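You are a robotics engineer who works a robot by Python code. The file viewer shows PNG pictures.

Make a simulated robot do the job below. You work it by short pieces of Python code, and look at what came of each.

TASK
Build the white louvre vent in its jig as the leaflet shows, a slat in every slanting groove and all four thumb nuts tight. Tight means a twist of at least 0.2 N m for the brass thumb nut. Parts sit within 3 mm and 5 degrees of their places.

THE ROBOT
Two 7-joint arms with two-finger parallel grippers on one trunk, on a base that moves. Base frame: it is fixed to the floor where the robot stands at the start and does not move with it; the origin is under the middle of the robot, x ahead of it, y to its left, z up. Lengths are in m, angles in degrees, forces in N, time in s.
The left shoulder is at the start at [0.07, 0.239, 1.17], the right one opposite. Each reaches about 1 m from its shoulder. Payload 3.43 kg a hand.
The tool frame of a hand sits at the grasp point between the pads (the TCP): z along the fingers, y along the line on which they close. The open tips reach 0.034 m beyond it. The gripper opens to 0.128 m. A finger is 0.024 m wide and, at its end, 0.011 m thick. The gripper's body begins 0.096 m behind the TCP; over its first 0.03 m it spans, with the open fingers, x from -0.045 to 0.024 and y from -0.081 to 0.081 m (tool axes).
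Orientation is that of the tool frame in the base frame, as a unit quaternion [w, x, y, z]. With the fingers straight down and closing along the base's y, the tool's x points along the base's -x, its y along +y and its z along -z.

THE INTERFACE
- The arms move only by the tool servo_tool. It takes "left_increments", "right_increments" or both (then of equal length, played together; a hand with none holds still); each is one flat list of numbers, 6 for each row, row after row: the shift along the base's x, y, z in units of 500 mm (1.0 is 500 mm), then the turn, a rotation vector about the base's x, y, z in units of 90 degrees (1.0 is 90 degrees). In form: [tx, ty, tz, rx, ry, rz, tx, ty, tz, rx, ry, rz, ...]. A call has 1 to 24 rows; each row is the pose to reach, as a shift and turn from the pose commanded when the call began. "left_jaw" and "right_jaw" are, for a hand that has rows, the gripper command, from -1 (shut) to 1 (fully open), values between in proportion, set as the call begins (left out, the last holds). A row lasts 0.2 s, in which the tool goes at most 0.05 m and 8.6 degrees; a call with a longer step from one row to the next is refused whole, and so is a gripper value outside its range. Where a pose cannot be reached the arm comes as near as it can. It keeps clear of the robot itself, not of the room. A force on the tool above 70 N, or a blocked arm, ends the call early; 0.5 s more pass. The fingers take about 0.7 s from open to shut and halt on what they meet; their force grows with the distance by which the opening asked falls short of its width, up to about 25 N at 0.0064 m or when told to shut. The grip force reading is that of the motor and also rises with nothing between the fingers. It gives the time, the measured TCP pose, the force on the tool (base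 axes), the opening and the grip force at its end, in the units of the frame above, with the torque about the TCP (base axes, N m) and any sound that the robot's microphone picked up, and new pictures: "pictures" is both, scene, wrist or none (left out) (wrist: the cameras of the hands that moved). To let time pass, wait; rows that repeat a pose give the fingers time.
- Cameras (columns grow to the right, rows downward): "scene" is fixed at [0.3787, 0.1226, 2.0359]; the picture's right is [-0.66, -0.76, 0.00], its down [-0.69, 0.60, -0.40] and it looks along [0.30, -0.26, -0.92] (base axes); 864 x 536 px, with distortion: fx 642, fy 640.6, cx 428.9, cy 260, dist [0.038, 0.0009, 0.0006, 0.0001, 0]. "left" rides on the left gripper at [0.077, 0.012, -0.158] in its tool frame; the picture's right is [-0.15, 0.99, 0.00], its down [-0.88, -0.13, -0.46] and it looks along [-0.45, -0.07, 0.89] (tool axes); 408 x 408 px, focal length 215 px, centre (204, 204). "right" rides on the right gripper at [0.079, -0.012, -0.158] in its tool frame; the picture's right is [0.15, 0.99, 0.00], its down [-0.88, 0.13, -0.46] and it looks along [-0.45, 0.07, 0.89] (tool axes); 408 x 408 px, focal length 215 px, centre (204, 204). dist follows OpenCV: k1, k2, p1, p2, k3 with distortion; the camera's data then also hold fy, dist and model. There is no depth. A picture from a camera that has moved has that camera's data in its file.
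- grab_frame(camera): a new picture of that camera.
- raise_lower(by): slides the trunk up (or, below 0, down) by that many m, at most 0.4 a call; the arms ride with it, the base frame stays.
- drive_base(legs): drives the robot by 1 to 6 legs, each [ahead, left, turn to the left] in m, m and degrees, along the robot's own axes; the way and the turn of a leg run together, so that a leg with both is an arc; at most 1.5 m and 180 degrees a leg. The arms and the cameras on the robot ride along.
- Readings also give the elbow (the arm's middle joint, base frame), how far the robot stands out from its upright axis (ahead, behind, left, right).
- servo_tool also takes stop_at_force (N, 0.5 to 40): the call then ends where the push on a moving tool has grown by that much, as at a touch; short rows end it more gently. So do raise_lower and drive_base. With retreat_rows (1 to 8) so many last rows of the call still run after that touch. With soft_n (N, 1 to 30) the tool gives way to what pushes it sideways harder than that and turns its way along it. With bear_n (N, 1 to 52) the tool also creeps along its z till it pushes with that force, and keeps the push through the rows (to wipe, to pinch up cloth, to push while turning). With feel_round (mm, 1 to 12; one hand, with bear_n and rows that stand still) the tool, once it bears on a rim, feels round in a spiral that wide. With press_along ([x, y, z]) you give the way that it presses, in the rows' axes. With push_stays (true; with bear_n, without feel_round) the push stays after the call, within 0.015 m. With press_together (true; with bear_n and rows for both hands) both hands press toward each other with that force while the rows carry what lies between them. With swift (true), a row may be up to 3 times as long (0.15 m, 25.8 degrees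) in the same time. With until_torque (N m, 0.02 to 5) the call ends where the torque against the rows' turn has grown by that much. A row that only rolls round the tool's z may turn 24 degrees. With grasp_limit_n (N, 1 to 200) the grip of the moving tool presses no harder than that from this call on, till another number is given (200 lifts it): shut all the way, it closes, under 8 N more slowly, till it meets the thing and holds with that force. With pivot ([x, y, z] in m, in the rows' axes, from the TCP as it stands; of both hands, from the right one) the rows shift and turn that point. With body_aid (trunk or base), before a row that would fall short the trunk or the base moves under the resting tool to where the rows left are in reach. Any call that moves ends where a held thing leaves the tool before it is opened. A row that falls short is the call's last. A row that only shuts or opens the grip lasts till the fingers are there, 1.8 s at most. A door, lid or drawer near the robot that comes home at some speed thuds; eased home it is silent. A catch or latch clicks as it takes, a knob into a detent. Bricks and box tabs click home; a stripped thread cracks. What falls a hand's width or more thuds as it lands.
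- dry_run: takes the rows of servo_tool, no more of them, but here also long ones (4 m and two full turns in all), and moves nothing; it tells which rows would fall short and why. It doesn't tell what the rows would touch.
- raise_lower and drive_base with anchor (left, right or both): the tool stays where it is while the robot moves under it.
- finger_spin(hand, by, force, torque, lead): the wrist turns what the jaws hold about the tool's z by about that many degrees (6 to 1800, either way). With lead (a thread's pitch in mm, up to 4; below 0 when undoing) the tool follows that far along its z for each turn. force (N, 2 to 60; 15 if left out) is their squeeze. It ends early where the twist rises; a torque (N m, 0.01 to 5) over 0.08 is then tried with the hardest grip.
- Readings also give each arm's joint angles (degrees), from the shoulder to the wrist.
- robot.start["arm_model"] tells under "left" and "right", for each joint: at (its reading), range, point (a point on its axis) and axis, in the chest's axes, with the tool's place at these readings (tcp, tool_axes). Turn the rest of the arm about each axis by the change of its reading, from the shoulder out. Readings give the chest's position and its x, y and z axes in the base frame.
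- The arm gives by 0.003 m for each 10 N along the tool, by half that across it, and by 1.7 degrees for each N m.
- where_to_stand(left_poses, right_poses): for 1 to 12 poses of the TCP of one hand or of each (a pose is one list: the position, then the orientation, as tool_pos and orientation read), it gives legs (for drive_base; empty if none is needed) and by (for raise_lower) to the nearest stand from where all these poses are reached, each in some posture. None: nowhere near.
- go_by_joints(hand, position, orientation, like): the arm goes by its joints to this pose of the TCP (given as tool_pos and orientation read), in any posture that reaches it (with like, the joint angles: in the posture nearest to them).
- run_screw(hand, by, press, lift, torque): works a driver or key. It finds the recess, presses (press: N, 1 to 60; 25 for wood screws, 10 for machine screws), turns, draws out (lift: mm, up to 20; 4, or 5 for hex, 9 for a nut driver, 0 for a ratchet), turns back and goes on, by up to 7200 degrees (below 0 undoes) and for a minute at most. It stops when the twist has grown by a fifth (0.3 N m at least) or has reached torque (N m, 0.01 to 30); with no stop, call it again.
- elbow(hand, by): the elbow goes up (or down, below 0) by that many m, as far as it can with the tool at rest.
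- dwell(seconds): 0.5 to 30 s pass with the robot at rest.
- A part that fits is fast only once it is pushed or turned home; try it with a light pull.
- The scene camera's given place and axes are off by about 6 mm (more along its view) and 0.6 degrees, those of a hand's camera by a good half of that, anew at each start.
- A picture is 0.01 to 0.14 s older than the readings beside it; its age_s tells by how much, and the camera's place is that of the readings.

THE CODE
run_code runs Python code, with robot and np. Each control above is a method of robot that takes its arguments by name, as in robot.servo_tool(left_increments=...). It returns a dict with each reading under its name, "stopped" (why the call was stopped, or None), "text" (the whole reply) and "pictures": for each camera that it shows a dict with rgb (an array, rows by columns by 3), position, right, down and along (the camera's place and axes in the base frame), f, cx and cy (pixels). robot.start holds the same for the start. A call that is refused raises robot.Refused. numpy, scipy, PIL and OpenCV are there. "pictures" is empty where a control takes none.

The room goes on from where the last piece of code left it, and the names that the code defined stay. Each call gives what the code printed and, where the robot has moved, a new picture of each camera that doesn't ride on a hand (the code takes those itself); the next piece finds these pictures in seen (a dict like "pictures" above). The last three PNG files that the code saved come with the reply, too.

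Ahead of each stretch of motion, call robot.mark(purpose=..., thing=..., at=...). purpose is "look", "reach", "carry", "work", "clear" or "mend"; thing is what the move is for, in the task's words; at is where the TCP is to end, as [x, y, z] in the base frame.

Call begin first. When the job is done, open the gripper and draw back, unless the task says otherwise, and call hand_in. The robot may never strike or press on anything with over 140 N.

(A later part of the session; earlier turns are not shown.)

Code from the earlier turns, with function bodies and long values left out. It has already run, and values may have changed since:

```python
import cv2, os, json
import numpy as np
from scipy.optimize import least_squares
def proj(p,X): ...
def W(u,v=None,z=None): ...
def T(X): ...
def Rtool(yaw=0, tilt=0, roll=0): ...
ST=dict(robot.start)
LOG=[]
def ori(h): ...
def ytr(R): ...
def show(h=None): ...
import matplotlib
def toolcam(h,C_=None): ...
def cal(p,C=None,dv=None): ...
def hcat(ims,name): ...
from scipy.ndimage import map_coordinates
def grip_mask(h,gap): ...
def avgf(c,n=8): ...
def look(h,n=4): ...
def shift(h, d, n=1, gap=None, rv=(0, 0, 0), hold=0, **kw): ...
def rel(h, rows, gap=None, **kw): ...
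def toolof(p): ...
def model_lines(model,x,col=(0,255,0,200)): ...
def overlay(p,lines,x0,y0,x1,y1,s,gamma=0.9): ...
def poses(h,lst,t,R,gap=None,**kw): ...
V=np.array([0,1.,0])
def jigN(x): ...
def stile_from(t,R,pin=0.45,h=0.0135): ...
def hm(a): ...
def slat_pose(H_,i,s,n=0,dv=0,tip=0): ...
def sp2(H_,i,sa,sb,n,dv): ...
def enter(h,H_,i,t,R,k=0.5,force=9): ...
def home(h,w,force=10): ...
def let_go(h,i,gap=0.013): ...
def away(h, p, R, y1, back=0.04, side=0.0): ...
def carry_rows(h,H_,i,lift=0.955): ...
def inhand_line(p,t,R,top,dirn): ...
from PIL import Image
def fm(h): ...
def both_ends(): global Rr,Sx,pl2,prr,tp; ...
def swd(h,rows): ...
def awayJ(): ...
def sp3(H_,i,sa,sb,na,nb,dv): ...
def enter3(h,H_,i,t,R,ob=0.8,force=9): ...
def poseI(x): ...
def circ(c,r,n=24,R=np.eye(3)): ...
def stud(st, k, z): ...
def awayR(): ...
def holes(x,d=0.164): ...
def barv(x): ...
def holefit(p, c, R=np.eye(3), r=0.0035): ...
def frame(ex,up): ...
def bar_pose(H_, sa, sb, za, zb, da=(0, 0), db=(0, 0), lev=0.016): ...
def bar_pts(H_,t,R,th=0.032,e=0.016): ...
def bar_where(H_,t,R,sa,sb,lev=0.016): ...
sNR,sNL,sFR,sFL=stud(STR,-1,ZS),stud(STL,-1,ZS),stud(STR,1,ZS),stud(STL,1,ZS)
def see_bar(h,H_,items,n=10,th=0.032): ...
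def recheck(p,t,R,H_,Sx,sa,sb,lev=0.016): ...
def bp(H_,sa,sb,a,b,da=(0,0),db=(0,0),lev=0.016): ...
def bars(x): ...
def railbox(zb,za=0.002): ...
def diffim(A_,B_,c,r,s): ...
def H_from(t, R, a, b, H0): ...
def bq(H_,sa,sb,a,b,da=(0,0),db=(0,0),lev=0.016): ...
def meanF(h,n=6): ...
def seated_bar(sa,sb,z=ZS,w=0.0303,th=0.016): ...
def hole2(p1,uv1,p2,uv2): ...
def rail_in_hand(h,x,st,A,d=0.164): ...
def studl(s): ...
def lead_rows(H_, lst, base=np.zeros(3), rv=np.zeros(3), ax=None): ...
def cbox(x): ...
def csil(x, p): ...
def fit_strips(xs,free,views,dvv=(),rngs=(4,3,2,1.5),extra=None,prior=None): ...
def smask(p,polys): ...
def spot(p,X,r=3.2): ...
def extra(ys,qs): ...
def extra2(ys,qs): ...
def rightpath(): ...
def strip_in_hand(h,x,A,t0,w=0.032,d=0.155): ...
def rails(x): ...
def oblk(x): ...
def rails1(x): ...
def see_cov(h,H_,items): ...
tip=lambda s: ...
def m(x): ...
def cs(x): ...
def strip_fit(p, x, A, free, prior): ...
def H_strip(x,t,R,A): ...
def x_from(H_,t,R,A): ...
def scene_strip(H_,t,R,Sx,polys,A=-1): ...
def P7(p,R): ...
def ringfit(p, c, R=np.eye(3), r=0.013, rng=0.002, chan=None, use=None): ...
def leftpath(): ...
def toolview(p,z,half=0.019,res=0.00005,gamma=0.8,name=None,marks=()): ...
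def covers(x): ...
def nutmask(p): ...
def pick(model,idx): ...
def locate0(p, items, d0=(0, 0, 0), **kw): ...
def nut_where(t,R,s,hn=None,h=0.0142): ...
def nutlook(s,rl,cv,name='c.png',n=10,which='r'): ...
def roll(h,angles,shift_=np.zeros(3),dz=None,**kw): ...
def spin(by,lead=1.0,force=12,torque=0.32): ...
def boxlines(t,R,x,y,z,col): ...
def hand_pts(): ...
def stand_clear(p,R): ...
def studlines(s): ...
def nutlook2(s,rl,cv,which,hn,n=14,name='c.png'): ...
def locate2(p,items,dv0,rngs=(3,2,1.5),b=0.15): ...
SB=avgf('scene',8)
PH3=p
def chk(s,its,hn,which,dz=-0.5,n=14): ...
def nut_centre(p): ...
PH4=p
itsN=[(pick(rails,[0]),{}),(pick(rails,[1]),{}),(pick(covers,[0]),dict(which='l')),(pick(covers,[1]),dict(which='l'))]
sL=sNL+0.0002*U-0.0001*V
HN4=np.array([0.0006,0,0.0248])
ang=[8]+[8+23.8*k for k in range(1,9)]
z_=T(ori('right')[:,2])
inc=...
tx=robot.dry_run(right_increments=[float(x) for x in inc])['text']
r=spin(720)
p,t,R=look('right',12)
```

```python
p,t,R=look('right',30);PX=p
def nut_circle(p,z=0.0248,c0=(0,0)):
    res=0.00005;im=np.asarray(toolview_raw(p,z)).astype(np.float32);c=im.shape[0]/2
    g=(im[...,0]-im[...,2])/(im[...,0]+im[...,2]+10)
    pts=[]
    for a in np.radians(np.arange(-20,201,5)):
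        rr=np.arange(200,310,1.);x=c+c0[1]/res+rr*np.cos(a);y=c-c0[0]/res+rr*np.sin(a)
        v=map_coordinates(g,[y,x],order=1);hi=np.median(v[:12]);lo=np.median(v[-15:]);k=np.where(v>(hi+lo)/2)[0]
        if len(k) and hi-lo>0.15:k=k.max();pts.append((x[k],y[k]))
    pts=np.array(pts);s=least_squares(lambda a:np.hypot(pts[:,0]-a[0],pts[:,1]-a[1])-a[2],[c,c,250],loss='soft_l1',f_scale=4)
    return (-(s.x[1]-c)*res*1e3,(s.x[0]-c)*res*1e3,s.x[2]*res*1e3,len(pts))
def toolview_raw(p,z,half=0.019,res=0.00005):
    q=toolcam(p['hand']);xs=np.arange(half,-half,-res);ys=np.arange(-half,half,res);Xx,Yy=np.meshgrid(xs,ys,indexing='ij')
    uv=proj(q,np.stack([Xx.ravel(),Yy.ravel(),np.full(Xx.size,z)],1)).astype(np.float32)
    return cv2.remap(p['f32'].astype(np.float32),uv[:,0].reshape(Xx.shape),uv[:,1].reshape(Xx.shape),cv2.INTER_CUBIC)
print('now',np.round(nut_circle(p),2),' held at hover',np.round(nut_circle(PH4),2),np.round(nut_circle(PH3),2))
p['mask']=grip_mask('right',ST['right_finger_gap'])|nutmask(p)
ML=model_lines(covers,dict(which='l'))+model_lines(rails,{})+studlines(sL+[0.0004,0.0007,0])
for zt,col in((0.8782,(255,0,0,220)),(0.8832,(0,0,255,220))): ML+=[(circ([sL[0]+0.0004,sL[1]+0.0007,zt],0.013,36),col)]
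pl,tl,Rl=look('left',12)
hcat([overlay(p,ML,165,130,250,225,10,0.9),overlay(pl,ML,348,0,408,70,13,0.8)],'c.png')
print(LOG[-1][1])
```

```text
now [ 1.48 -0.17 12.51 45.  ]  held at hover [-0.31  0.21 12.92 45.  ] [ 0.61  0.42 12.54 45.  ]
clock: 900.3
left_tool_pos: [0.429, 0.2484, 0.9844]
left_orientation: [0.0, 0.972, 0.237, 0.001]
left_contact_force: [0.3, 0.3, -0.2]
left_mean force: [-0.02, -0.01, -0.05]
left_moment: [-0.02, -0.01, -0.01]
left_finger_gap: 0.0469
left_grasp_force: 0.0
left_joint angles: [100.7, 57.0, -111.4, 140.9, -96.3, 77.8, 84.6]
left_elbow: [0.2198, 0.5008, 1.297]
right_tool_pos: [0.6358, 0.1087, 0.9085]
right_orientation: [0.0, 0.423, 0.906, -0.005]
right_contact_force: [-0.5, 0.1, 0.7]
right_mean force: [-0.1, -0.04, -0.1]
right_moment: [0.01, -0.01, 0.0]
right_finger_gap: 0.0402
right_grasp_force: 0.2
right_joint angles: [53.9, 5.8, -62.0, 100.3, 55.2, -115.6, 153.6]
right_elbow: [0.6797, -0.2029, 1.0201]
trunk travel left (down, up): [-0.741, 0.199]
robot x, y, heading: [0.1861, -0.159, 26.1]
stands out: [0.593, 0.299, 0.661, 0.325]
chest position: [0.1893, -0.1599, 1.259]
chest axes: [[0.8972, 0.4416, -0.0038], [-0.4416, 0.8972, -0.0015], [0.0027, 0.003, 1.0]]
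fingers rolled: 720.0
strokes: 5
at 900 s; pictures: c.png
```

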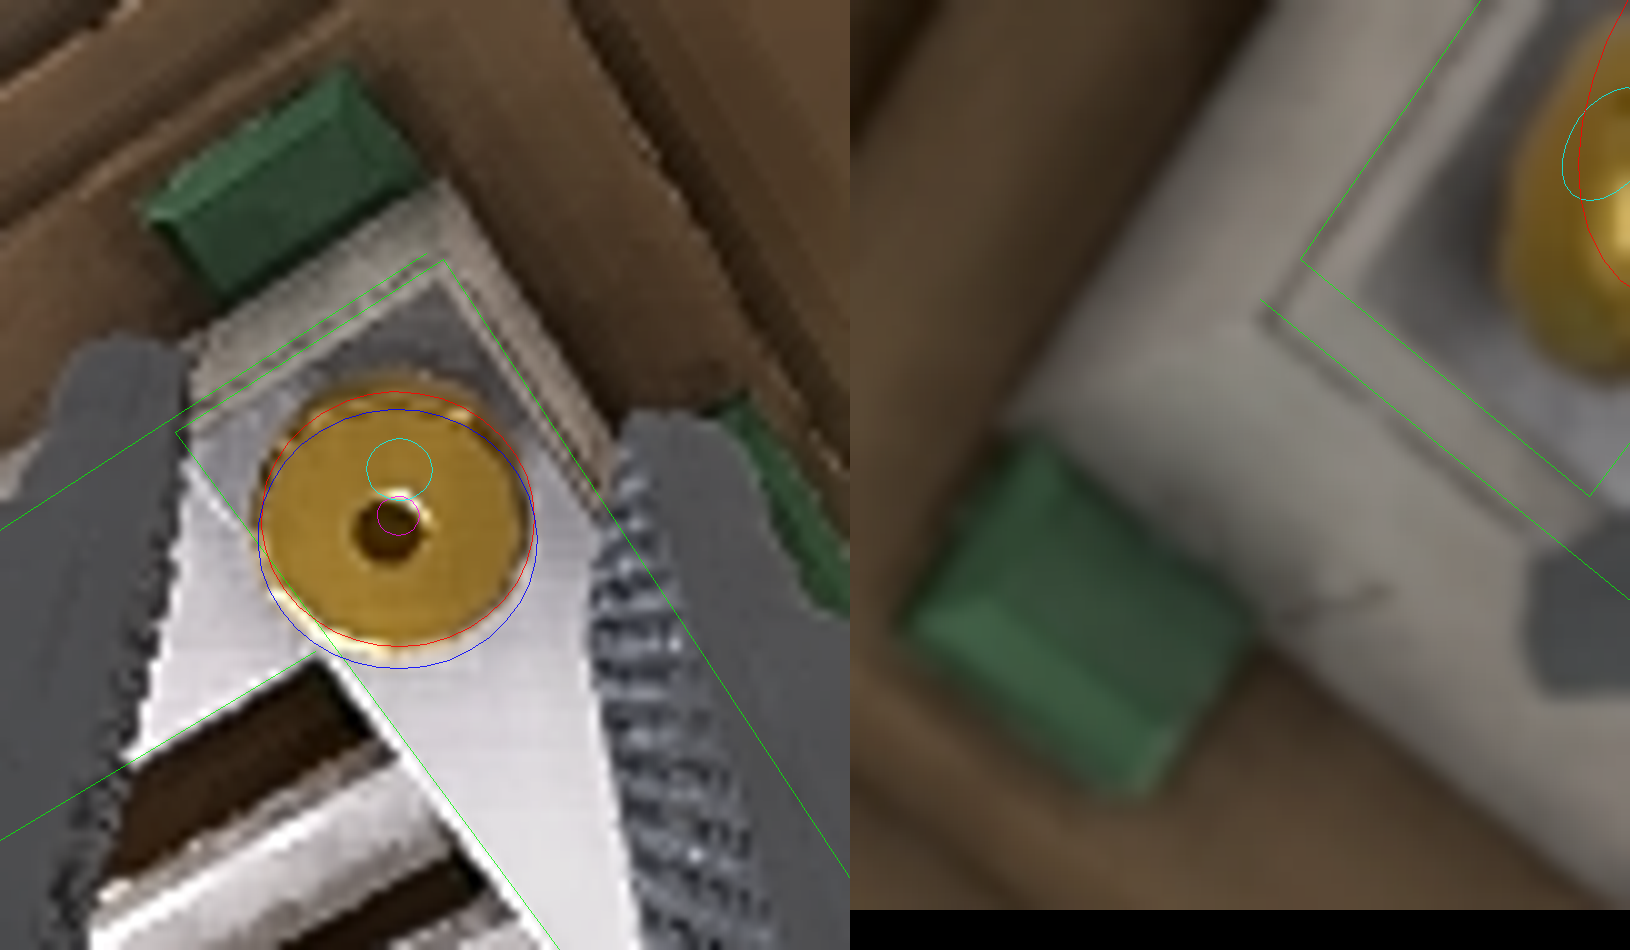

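```python
p=PX
its2=[(pick(rails,[0]),{}),(pick(rails,[1]),{}),(pick(covers,[0]),dict(which='l')),(pick(covers,[1]),dict(which='l'))]
t,R=locate2(p,[its2[1],its2[3]],np.zeros(6),rngs=(2.5,1.5));print(T(t).round(4),ytr(R))
ML=model_lines(covers,dict(which='l'))+model_lines(rails,{})+studlines(sL+[0.0004,0.0007,0])
for zt,col in((0.8782,(255,0,0,220)),(0.8832,(0,0,255,220))): ML+=[(circ([sL[0]+0.0004,sL[1]+0.0007,zt],0.013,36),col)]
a=overlay(p,ML,110,120,290,260,6.5,0.9)
b=toolview_raw(p,0.0248,half=0.007,res=0.00002);b=Image.fromarray((255*np.clip(b/140,0,1)**0.9).astype(np.uint8))
hcat([a,b],'c.png')
```

```text
shift mm [-0.5  1.5  0. ] per edge n, median px [(3, -0.0), (12, -0.01)]
[0.6079 0.216  0.9092] [-40.48  -0.06  -0.63]
at 900 s; pictures: c.png
```

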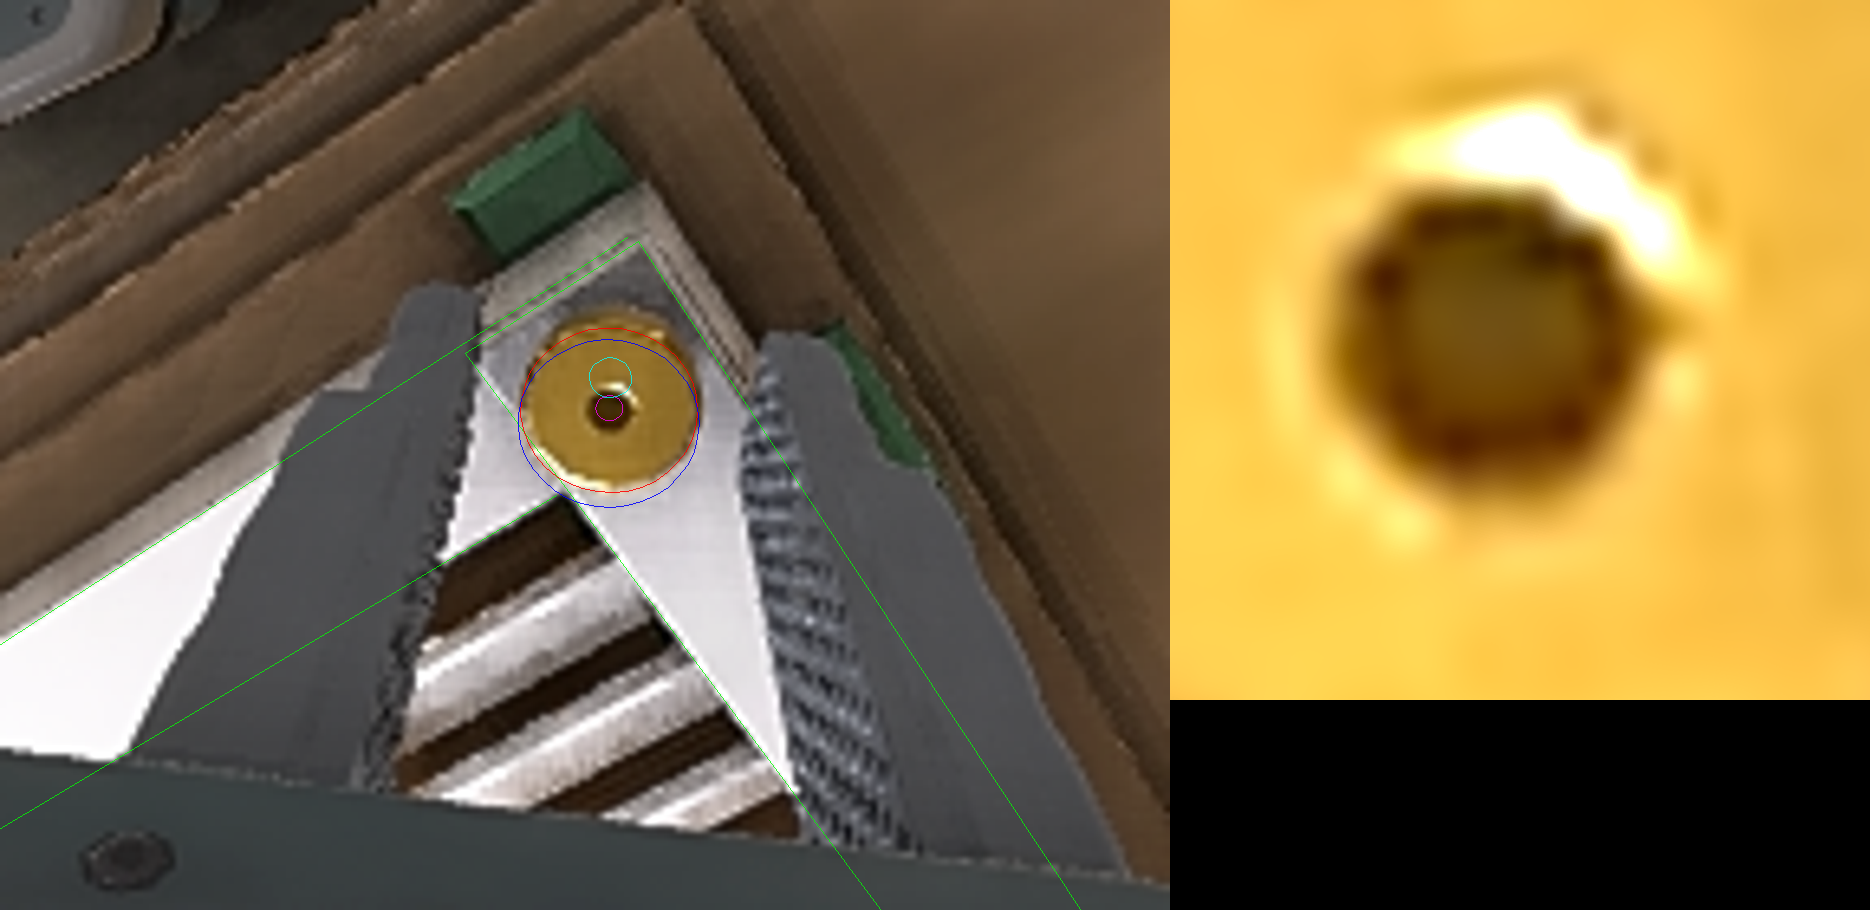

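```python
zt=T(t)[2]-0.8782
im=toolview(p,zt);cx_=nut_circle(p,zt,(-0.002,0));print(zt,np.round(cx_,2))
# centre of the stud's tip in the bore
b=toolview_raw(p,zt,half=0.007,res=0.00002);g=b.sum(2);m=(g<0.55*np.median(g));ys,xs=np.nonzero(m);cn=np.array([0.007-ys.mean()*0.00002,-0.007+xs.mean()*0.00002,zt]);print('bore',(cn*1e3).round(2))
pn=T(t+R@cn);print('nut',pn.round(4))
tg=np.array([pn[0],pn[1],0.9036]);t_=T(t);print('move',((tg-t_)*1e3).round(1))
robot.mark(purpose='mend',thing='fourth thumb nut, gripped deeper to tighten it',at=list(W(tg)))
y0=ytr(R)[0];d_=tg-t_;d_[:2]*=0.8
poses('right',[(t_+d_*f,Rtool(y0+8*k)) for k,f in enumerate((0.3,0.6,0.85,1,1),1)],t,R);show('right')
p,t,R=look('right',12);print(T(t).round(4),ytr(R))
hcat([Image.fromarray(p['rgb']).resize((760,760),Image.LANCZOS),toolview(p,T(t)[2]-0.8782)],'c.png')
```

```text
0.030993967646095855 [-0.99  0.11 12.88 45.  ]
bore [-2.3  -0.26 30.99]
nut [0.6094 0.2139 0.8782]
move [ 1.5 -2.  -5.6]
right uvz [0.6102 0.2122 0.9035] yaw,tilt,roll [-0.28 -0.13  0.22] F [-0.6  0.3 -0.8] M [ 0.01 -0.02 -0.03] gap 0.0402 g 0.1 
   q [66.8, 11.3, -79.7, 100.9, 68.3, -98.8, 122.0] elbow [ 0.756 -0.094  1.1  ]
t 902.0 stopped None chest [ 0.214 -0.127  1.262]
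[0.61   0.2126 0.9032] [-0.37 -0.13  0.19]
at 902 s; pictures: scene, c.png
```

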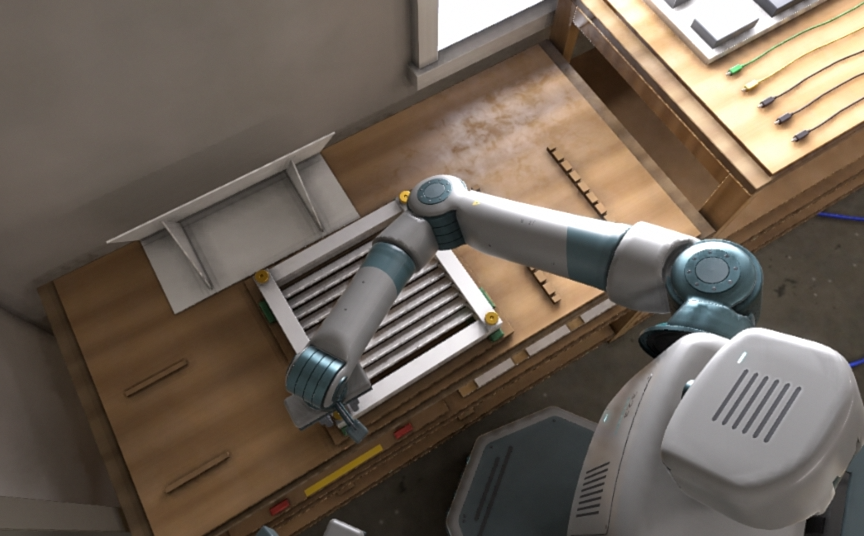

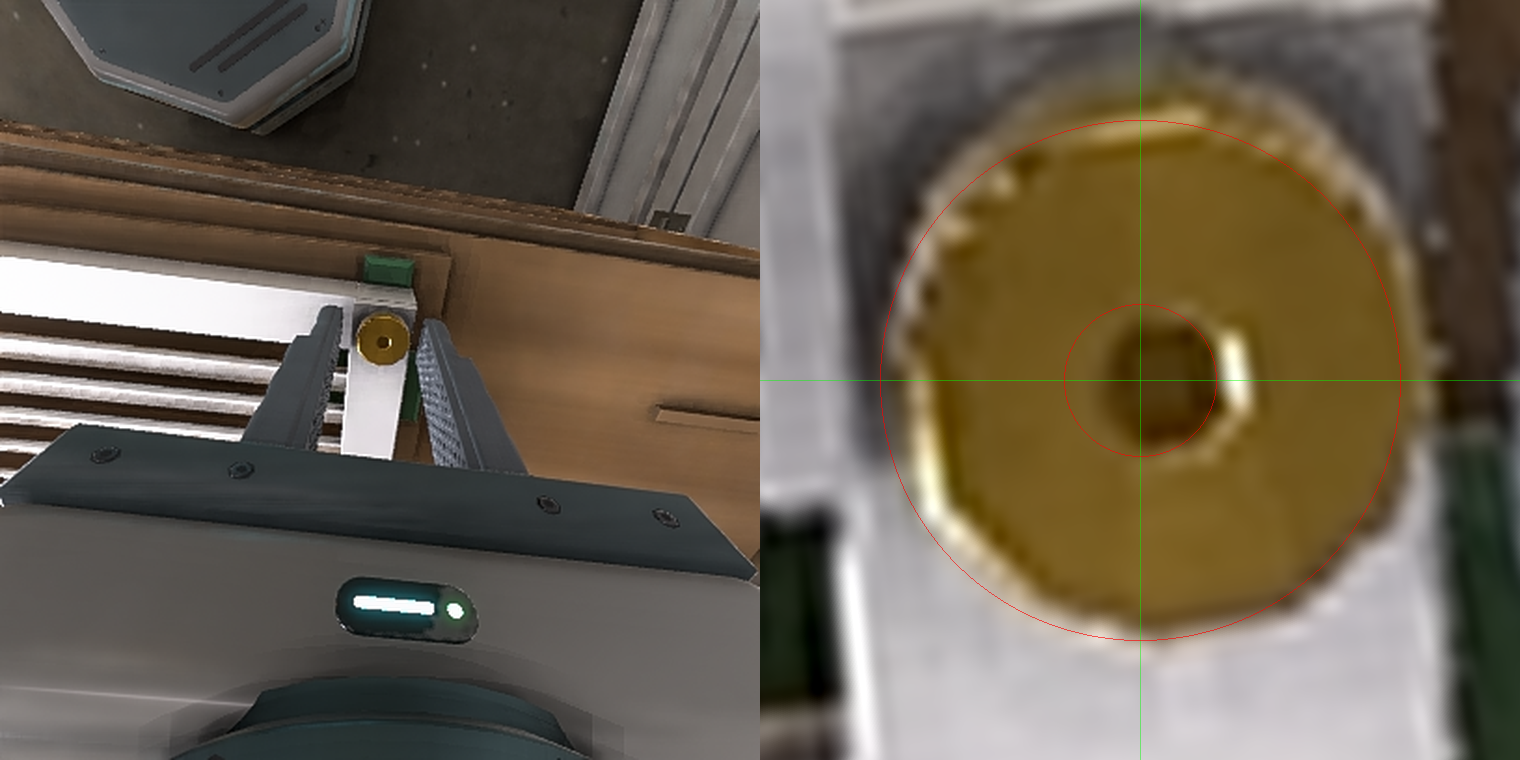

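```python
rel('right',[((0,0.0009*f,0),(0,0,8*k)) for k,f in enumerate((1,1,1),1)])
p,t,R=look('right',8);a=toolview(p,T(t)[2]-0.8782)
robot.mark(purpose='work',thing='fourth thumb nut, screwed tight on the near-left stud',at=list(W(np.array([sNL[0],sNL[1],0.9035]))))
r=spin(180)
p,t,R=look('right',12);print(T(t).round(4))
hcat([a,toolview(p,T(t)[2]-0.8782)],'c.png')
```

```text
['fingers rolled: 53.0', 'strokes: 2', 'stopped: the twist at the wrist rose to the torque asked for']
right uvz [0.6031 0.2108 0.9018] yaw,tilt,roll [-3.4  -1.84  0.13] F [ 0.2  0.7 -0.1] M [ 0.02  0.02 -0.01] gap 0.0608 g 0.0 
   q [64.3, 10.6, -76.4, 100.8, 67.6, -101.1, 124.0] elbow [ 0.751 -0.094  1.083]
t 917.2 stopped the twist at the wrist rose to the torque asked for chest [ 0.214 -0.125  1.259]
tool sank 1.4 mm in 14.1 s
[0.6033 0.2125 0.9016]
at 917 s; pictures: scene, c.png
```

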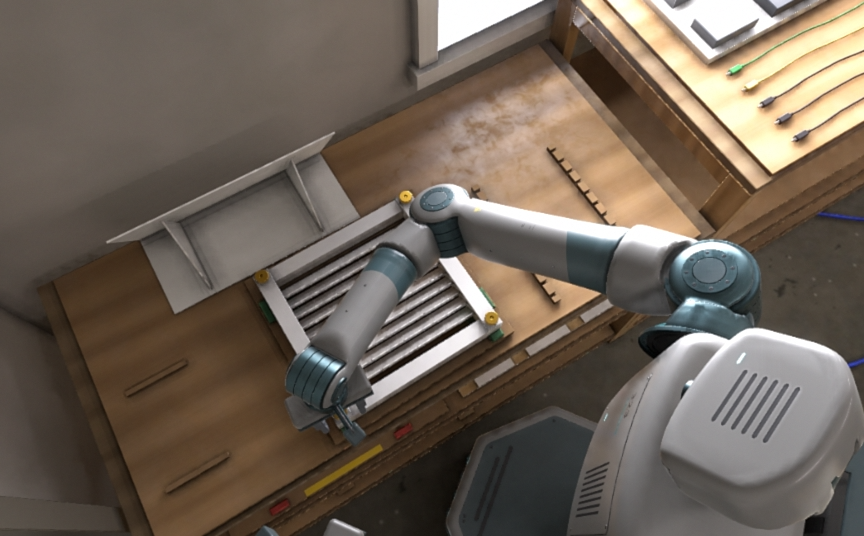

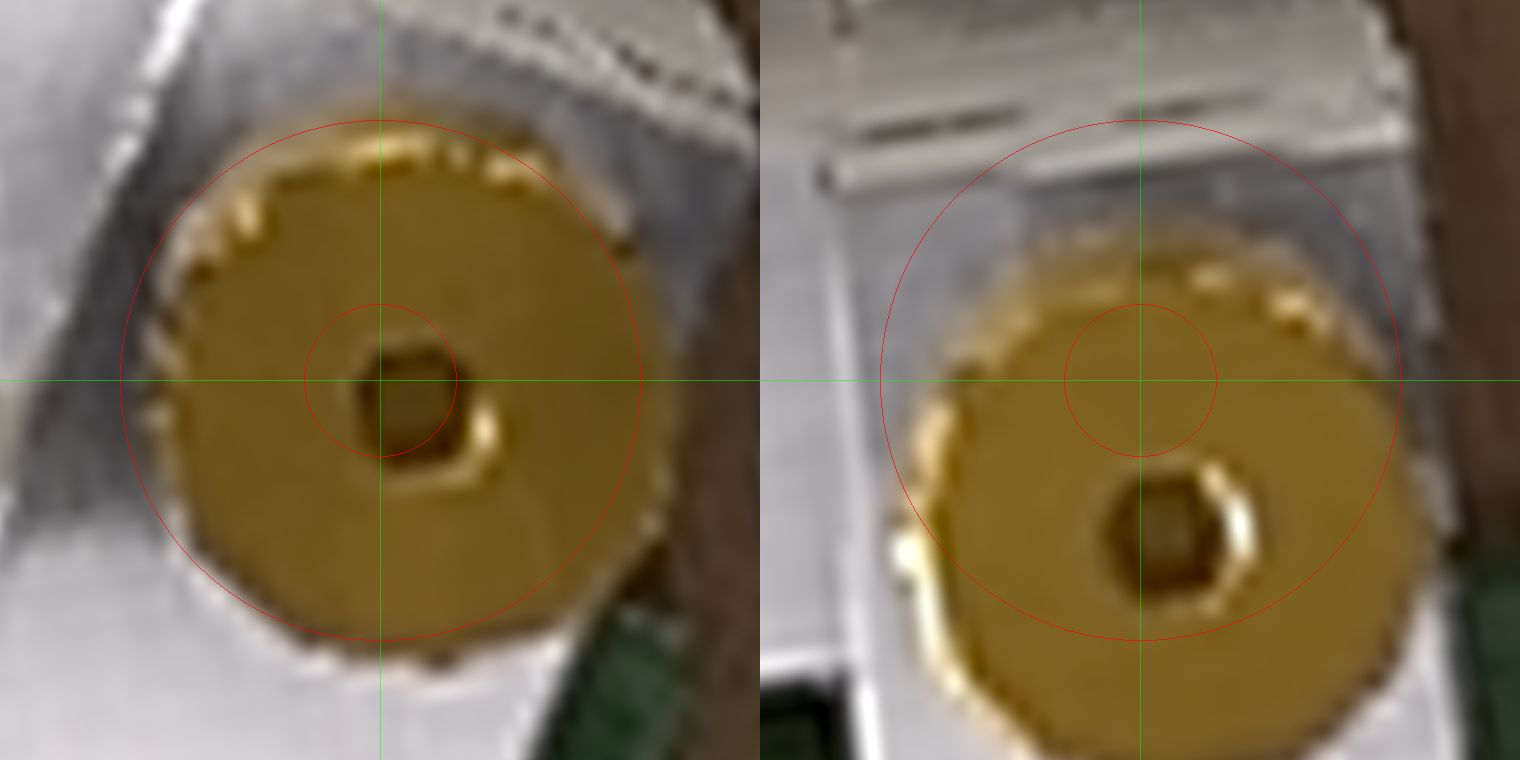

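```python
p,t,R=look('right',20);PY=p
def bore(p,zt,c0):
    q=toolcam(p['hand']);h=0.0062;res=0.00004;xs=c0[0]+np.arange(h,-h,-res);ys=c0[1]+np.arange(-h,h,res);Xx,Yy=np.meshgrid(xs,ys,indexing='ij')
    uv=proj(q,np.stack([Xx.ravel(),Yy.ravel(),np.full(Xx.size,zt)],1)).astype(np.float32)
    g=cv2.remap(p['f32'].astype(np.float32),uv[:,0].reshape(Xx.shape),uv[:,1].reshape(Xx.shape),cv2.INTER_CUBIC).sum(2);m=g<0.72*np.median(g)
    return np.array([Xx[m].mean(),Yy[m].mean(),zt])
zt=T(t)[2]-0.8782;cn=bore(p,zt,(-0.0077,0.0013));pn=T(t+R@cn);print((cn*1e3).round(2),pn.round(4),T(t).round(4),ytr(R))
S=avgf('scene',12)
a=np.asarray(S['f32']).mean(2);b=np.asarray(SB['f32']).mean(2)
for nm,(x0,y0,x1,y1) in dict(NR=(470,295,515,345),stand_l=(100,228,150,255),stand_r=(325,195,368,232)).items():
    w=cv2.createHanningWindow((x1-x0,y1-y0),cv2.CV_64F);print(nm,np.round(cv2.phaseCorrelate(b[y0:y1,x0:x1].astype(float),a[y0:y1,x0:x1].astype(float),w)[0],2))
print(LOG[-1][1][-400:])
hcat([Image.fromarray(p['rgb']).resize((900,900),Image.LANCZOS)],'c.png')
```

```text
[-7.94  1.1  23.41] [0.6106 0.2132 0.878 ] [0.6033 0.2125 0.9016] [-3.4  -1.65  0.09]
NR [0.6  0.27]
stand_l [-0.02  0.44]
stand_r [10.18 -4.25]
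 124.0]
right_elbow: [0.7245, -0.2191, 1.0827]
trunk travel left (down, up): [-0.74, 0.2]
robot x, y, heading: [0.1861, -0.159, 26.1]
stands out: [0.581, 0.299, 0.661, 0.349]
chest position: [0.1896, -0.1592, 1.2593]
chest axes: [[0.8972, 0.4415, -0.0038], [-0.4415, 0.8972, -0.0014], [0.0028, 0.0029, 1.0]]
fingers rolled: 53.0
strokes: 2
stopped: the twist at the wrist rose to the torque asked for
at 917 s; pictures: c.png
```

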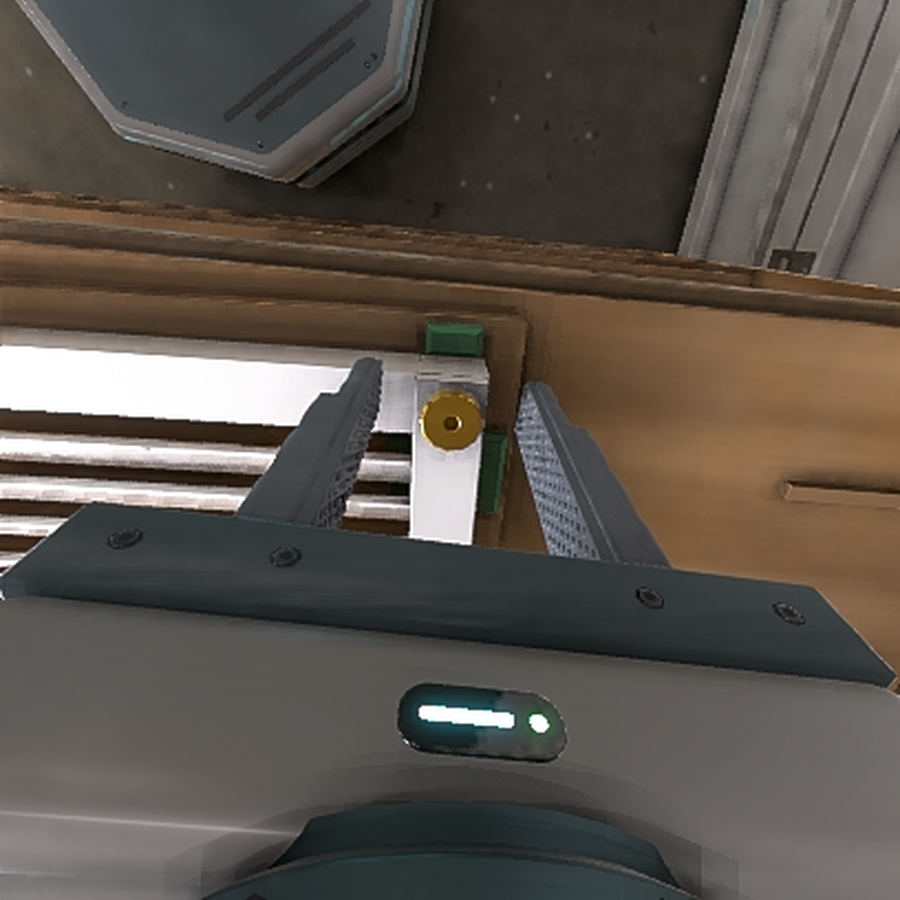

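```python
tg=np.array([pn[0]-0.0006,pn[1],0.9032]);t_=T(t);y0=ytr(R)[0]
robot.mark(purpose='work',thing='fourth thumb nut, its twist checked',at=list(W(tg)))
poses('right',[(t_+(tg-t_)*f,Rtool(y0+7*min(k,3))) for k,f in enumerate((0.45,0.85,1,1),1)],t,R,gap=0.037);show('right')
p,t,R=look('right',12);zt=T(t)[2]-0.8782;cn=bore(p,zt,(0,0));print((cn*1e3).round(2),T(t).round(4),ytr(R))
hcat([Image.fromarray(p['rgb']).resize((760,760),Image.LANCZOS),toolview(p,zt)],'c.png')
```

```text
right uvz [0.609  0.2131 0.9032] yaw,tilt,roll [17.72  0.08 -0.33] F [ 0.9 -0.3  0.2] M [ 0.02 -0.01 -0.01] gap 0.0369 g 0.1 
   q [66.8, 10.7, -79.3, 100.4, 68.4, -99.8, 103.9] elbow [ 0.76  -0.09   1.096]
t 918.6 stopped None chest [ 0.214 -0.125  1.259]
[-0.31 -0.32 24.89] [0.6089 0.213  0.9031] [17.75 -0.06 -0.22]
at 919 s; pictures: scene, c.png
```

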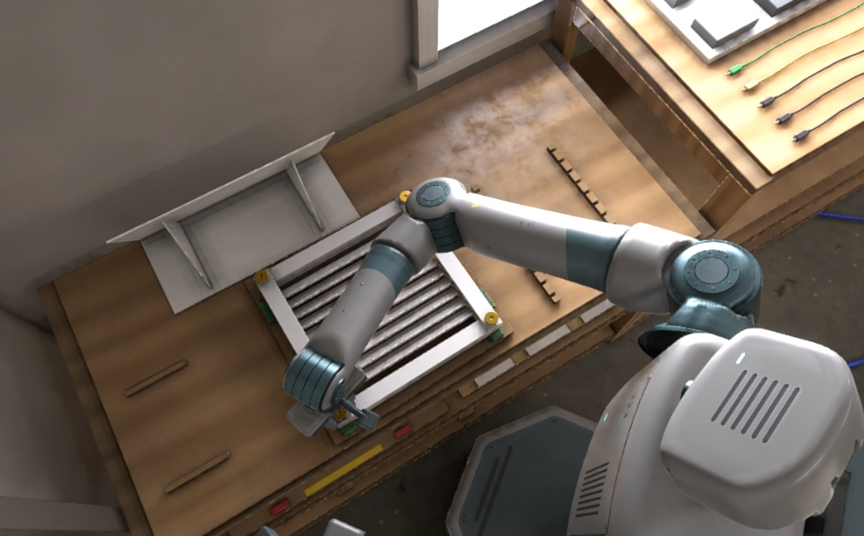

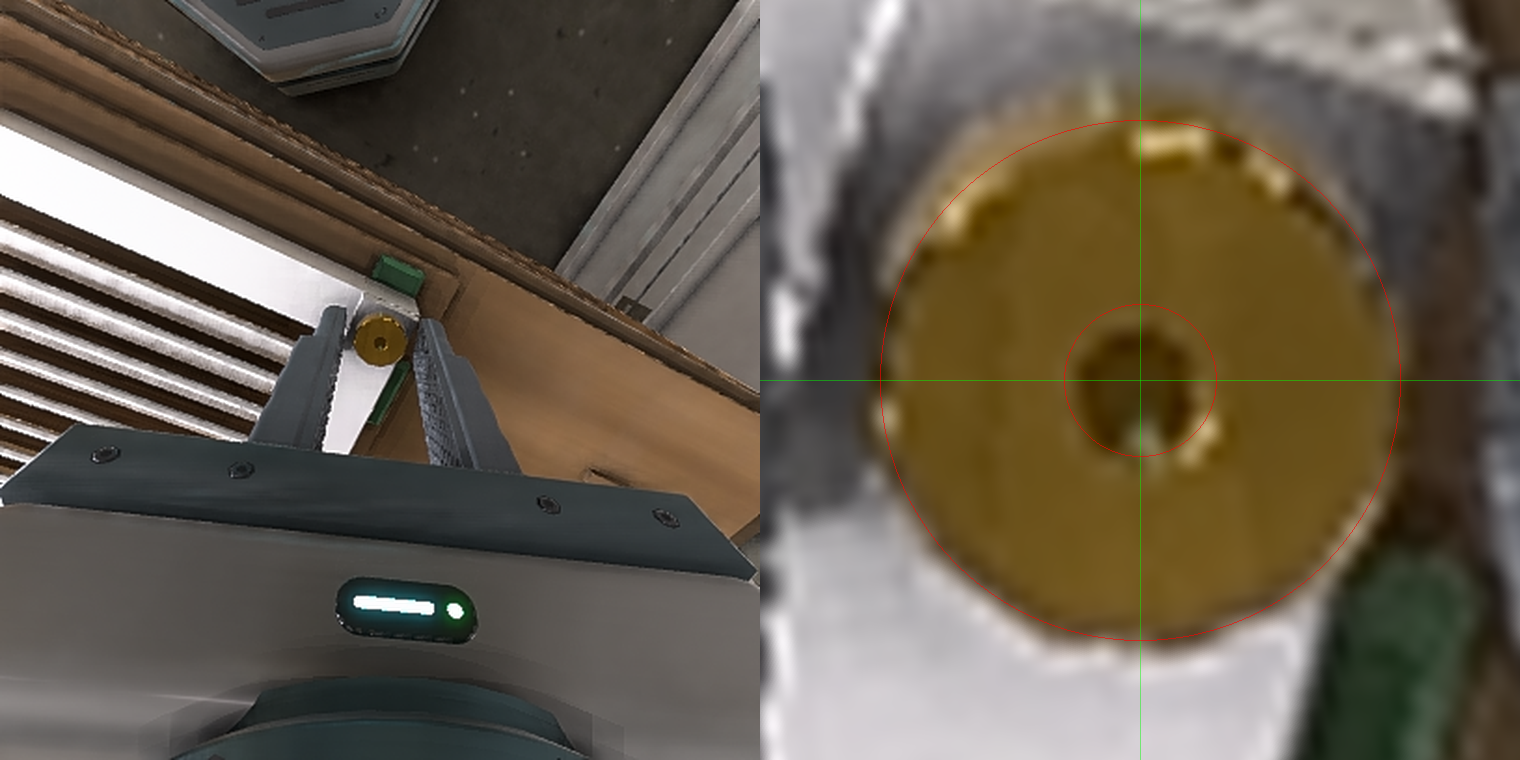

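```python
shift('right',(0,0,0),gap=0);show('right')
r=roll('right',[1.5*k for k in range(1,25)],until_torque=0.3);show('right')
p,t,R=look('right',8)
hcat([Image.fromarray(p['rgb']).resize((760,760),Image.LANCZOS),toolview(p,0.0248)],'c.png')
```

```text
right uvz [0.6086 0.2127 0.9036] yaw,tilt,roll [17.72 -0.03 -0.36] F [-1.9 -0.5 -0.6] M [ 0.15  0.08 -0.03] gap 0.0259 g 24.6 
   q [66.8, 10.7, -79.2, 100.4, 68.4, -99.8, 103.9] elbow [ 0.76  -0.09   1.096]
t 919.2 stopped None chest [ 0.213 -0.125  1.259]
  >> ['stopped in row 7 (right hand): the torque grew by the amount asked; the commanded pose is now the measured one']
right uvz [0.6092 0.2127 0.9036] yaw,tilt,roll [ 9.13 -0.34 -0.06] F [-2.3 -0.1  0.1] M [ 0.    0.1  -0.16] gap 0.0256 g 25.0 
   q [65.7, 10.7, -77.9, 100.5, 67.6, -100.7, 112.0] elbow [ 0.754 -0.093  1.092]
t 922.0 stopped stopped in row 7 (right hand): the torque grew by the amount asked; the commanded pose is now the measured one chest [ 0.213 -0.125  1.259]
at 922 s; pictures: scene, c.png
```

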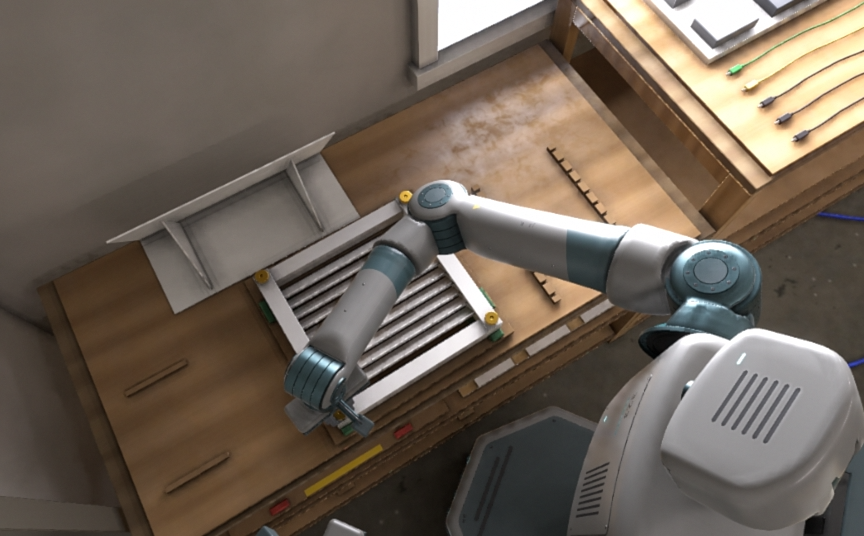

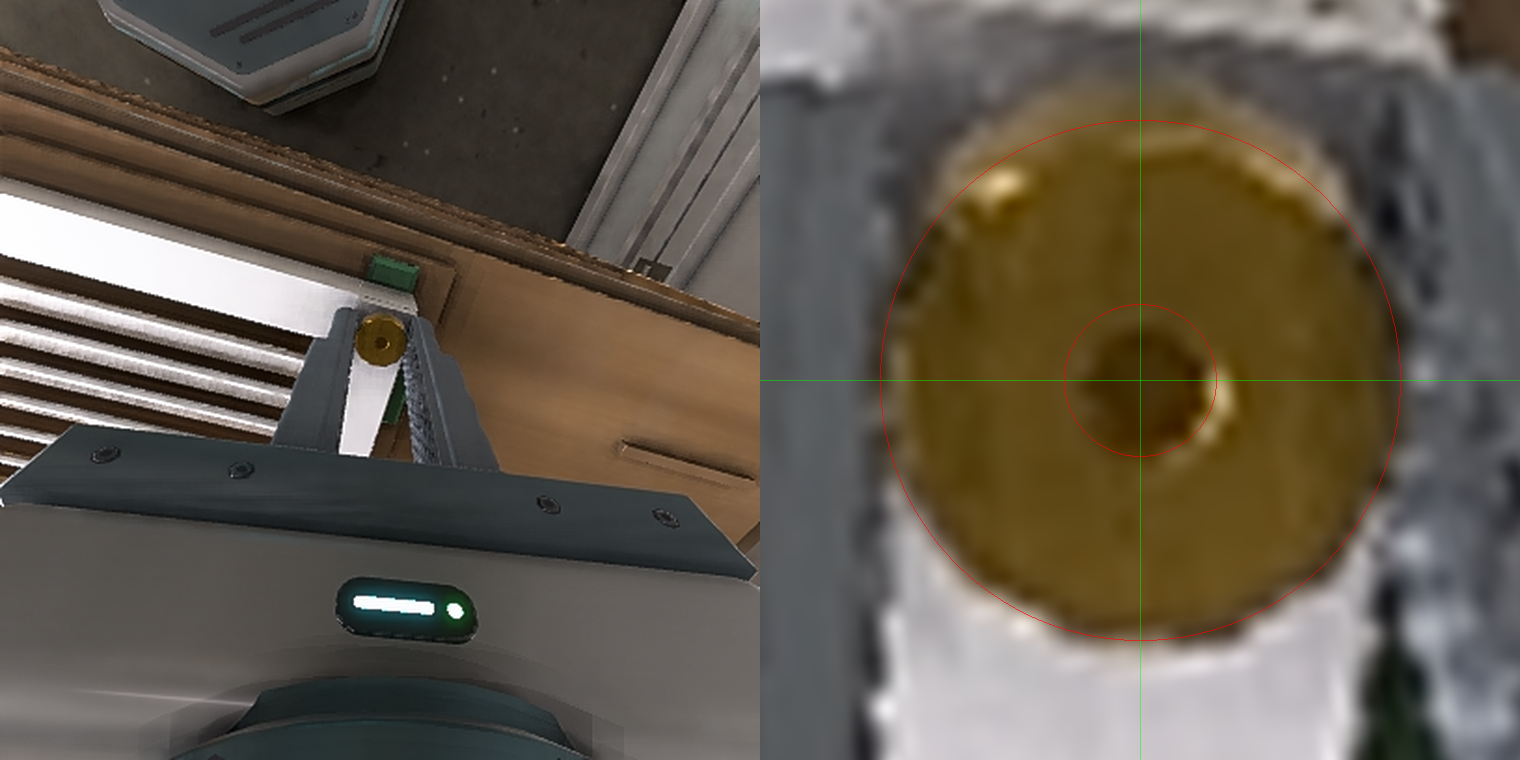

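```python
for k in range(7):
    roll('right',[1.5,3.0]);M=T(np.array(ST['right_moment']));print(ytr(ori('right')),'M',M.round(2),'F',T(np.array(ST['right_contact_force'])).round(1),ST['right_finger_gap'],ST['clock'])
    if M[2]>=0.27 or np.hypot(*ST['right_contact_force'][:2])>7: break
p,t,R=look('right',8)
hcat([Image.fromarray(p['rgb']).resize((760,760),Image.LANCZOS),toolview(p,0.0248)],'c.png')
```

```text
[ 7.18 -0.45 -0.07] M [0.05 0.05 0.38] F [-1.7  0.9  0. ] 0.0255 922.7
at 923 s; pictures: scene, c.png
```

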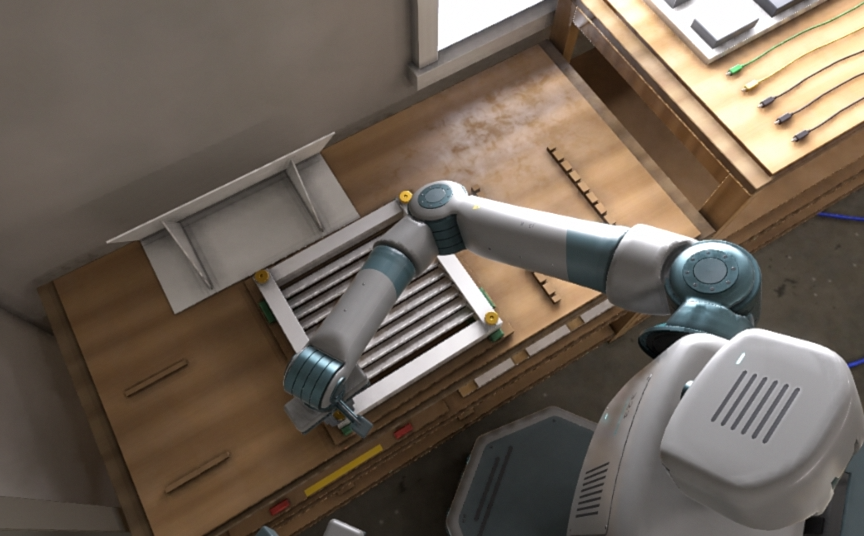

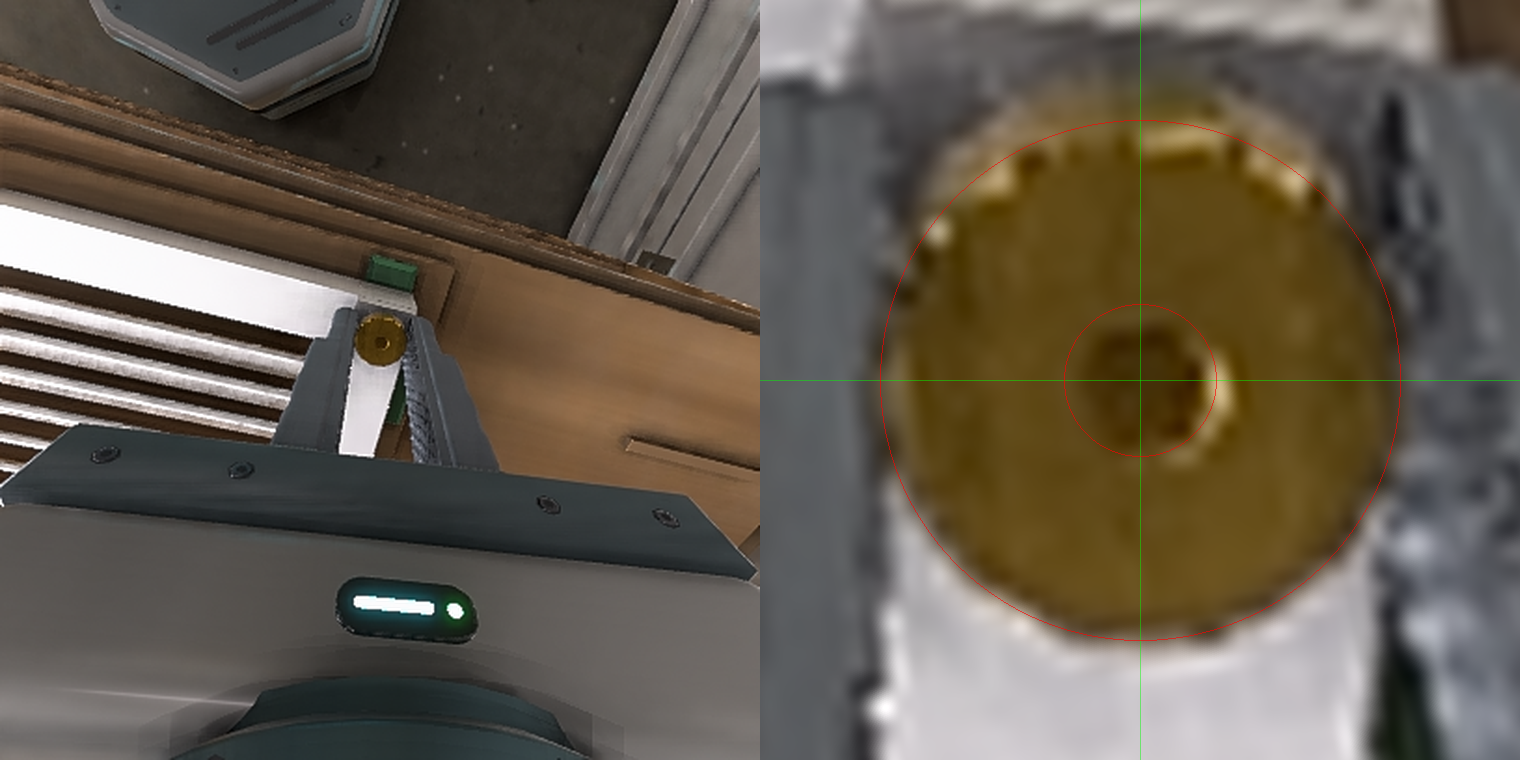

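```python
robot.mark(purpose='clear',thing='fourth thumb nut',at=list(W(np.array([0.58,0.10,1.0]))))
shift('right',(0,0,0),gap=0.045);show('right')
p,t,R=look('right',30);PZ=p
def topview(p,c0,half=0.018,res=0.00005):
    t,R=toolof(p);zt=T(t)[2]-0.8782;c=T(t+R@bore(p,zt,c0));xs=np.arange(half,-half,-res);Xx,Yy=np.meshgrid(xs,xs,indexing='ij')
    P_=np.stack([c[0]+Xx.ravel(),c[1]+Yy.ravel(),np.full(Xx.size,c[2])],1);uv=proj(cal(p),W(P_)).astype(np.float32)
    return cv2.remap(p['f32'].astype(np.float32),uv[:,0].reshape(Xx.shape),uv[:,1].reshape(Xx.shape),cv2.INTER_CUBIC)
ims=[topview(PX,(-0.0023,0)),topview(PY,(-0.0079,0.001)),topview(PZ,(0,0))]
hcat([Image.fromarray((255*np.clip(a/255,0,1)**0.8).astype(np.uint8)).resize((640,640)) for a in ims],'c.png')
import matplotlib;matplotlib.use('Agg')
```

```text
right uvz [0.609  0.2119 0.9031] yaw,tilt,roll [ 6.26 -0.32 -0.16] F [0.5 0.6 0.8] M [ 0.01 -0.02 -0.04] gap 0.0451 g 0.0 
   q [65.4, 10.7, -77.4, 100.6, 67.4, -101.1, 114.7] elbow [ 0.752 -0.092  1.09 ]
t 923.3 stopped None chest [ 0.214 -0.125  1.259]
Traceback (most recent call last):
  File "code286", line 10, in <module>
    import matplotlib;matplotlib.use('Agg')
    ^^^^^^^^^^^^^^^^^
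ModuleNotFoundError: No module named 'matplotlib'
at 923 s; pictures: scene, c.png
```

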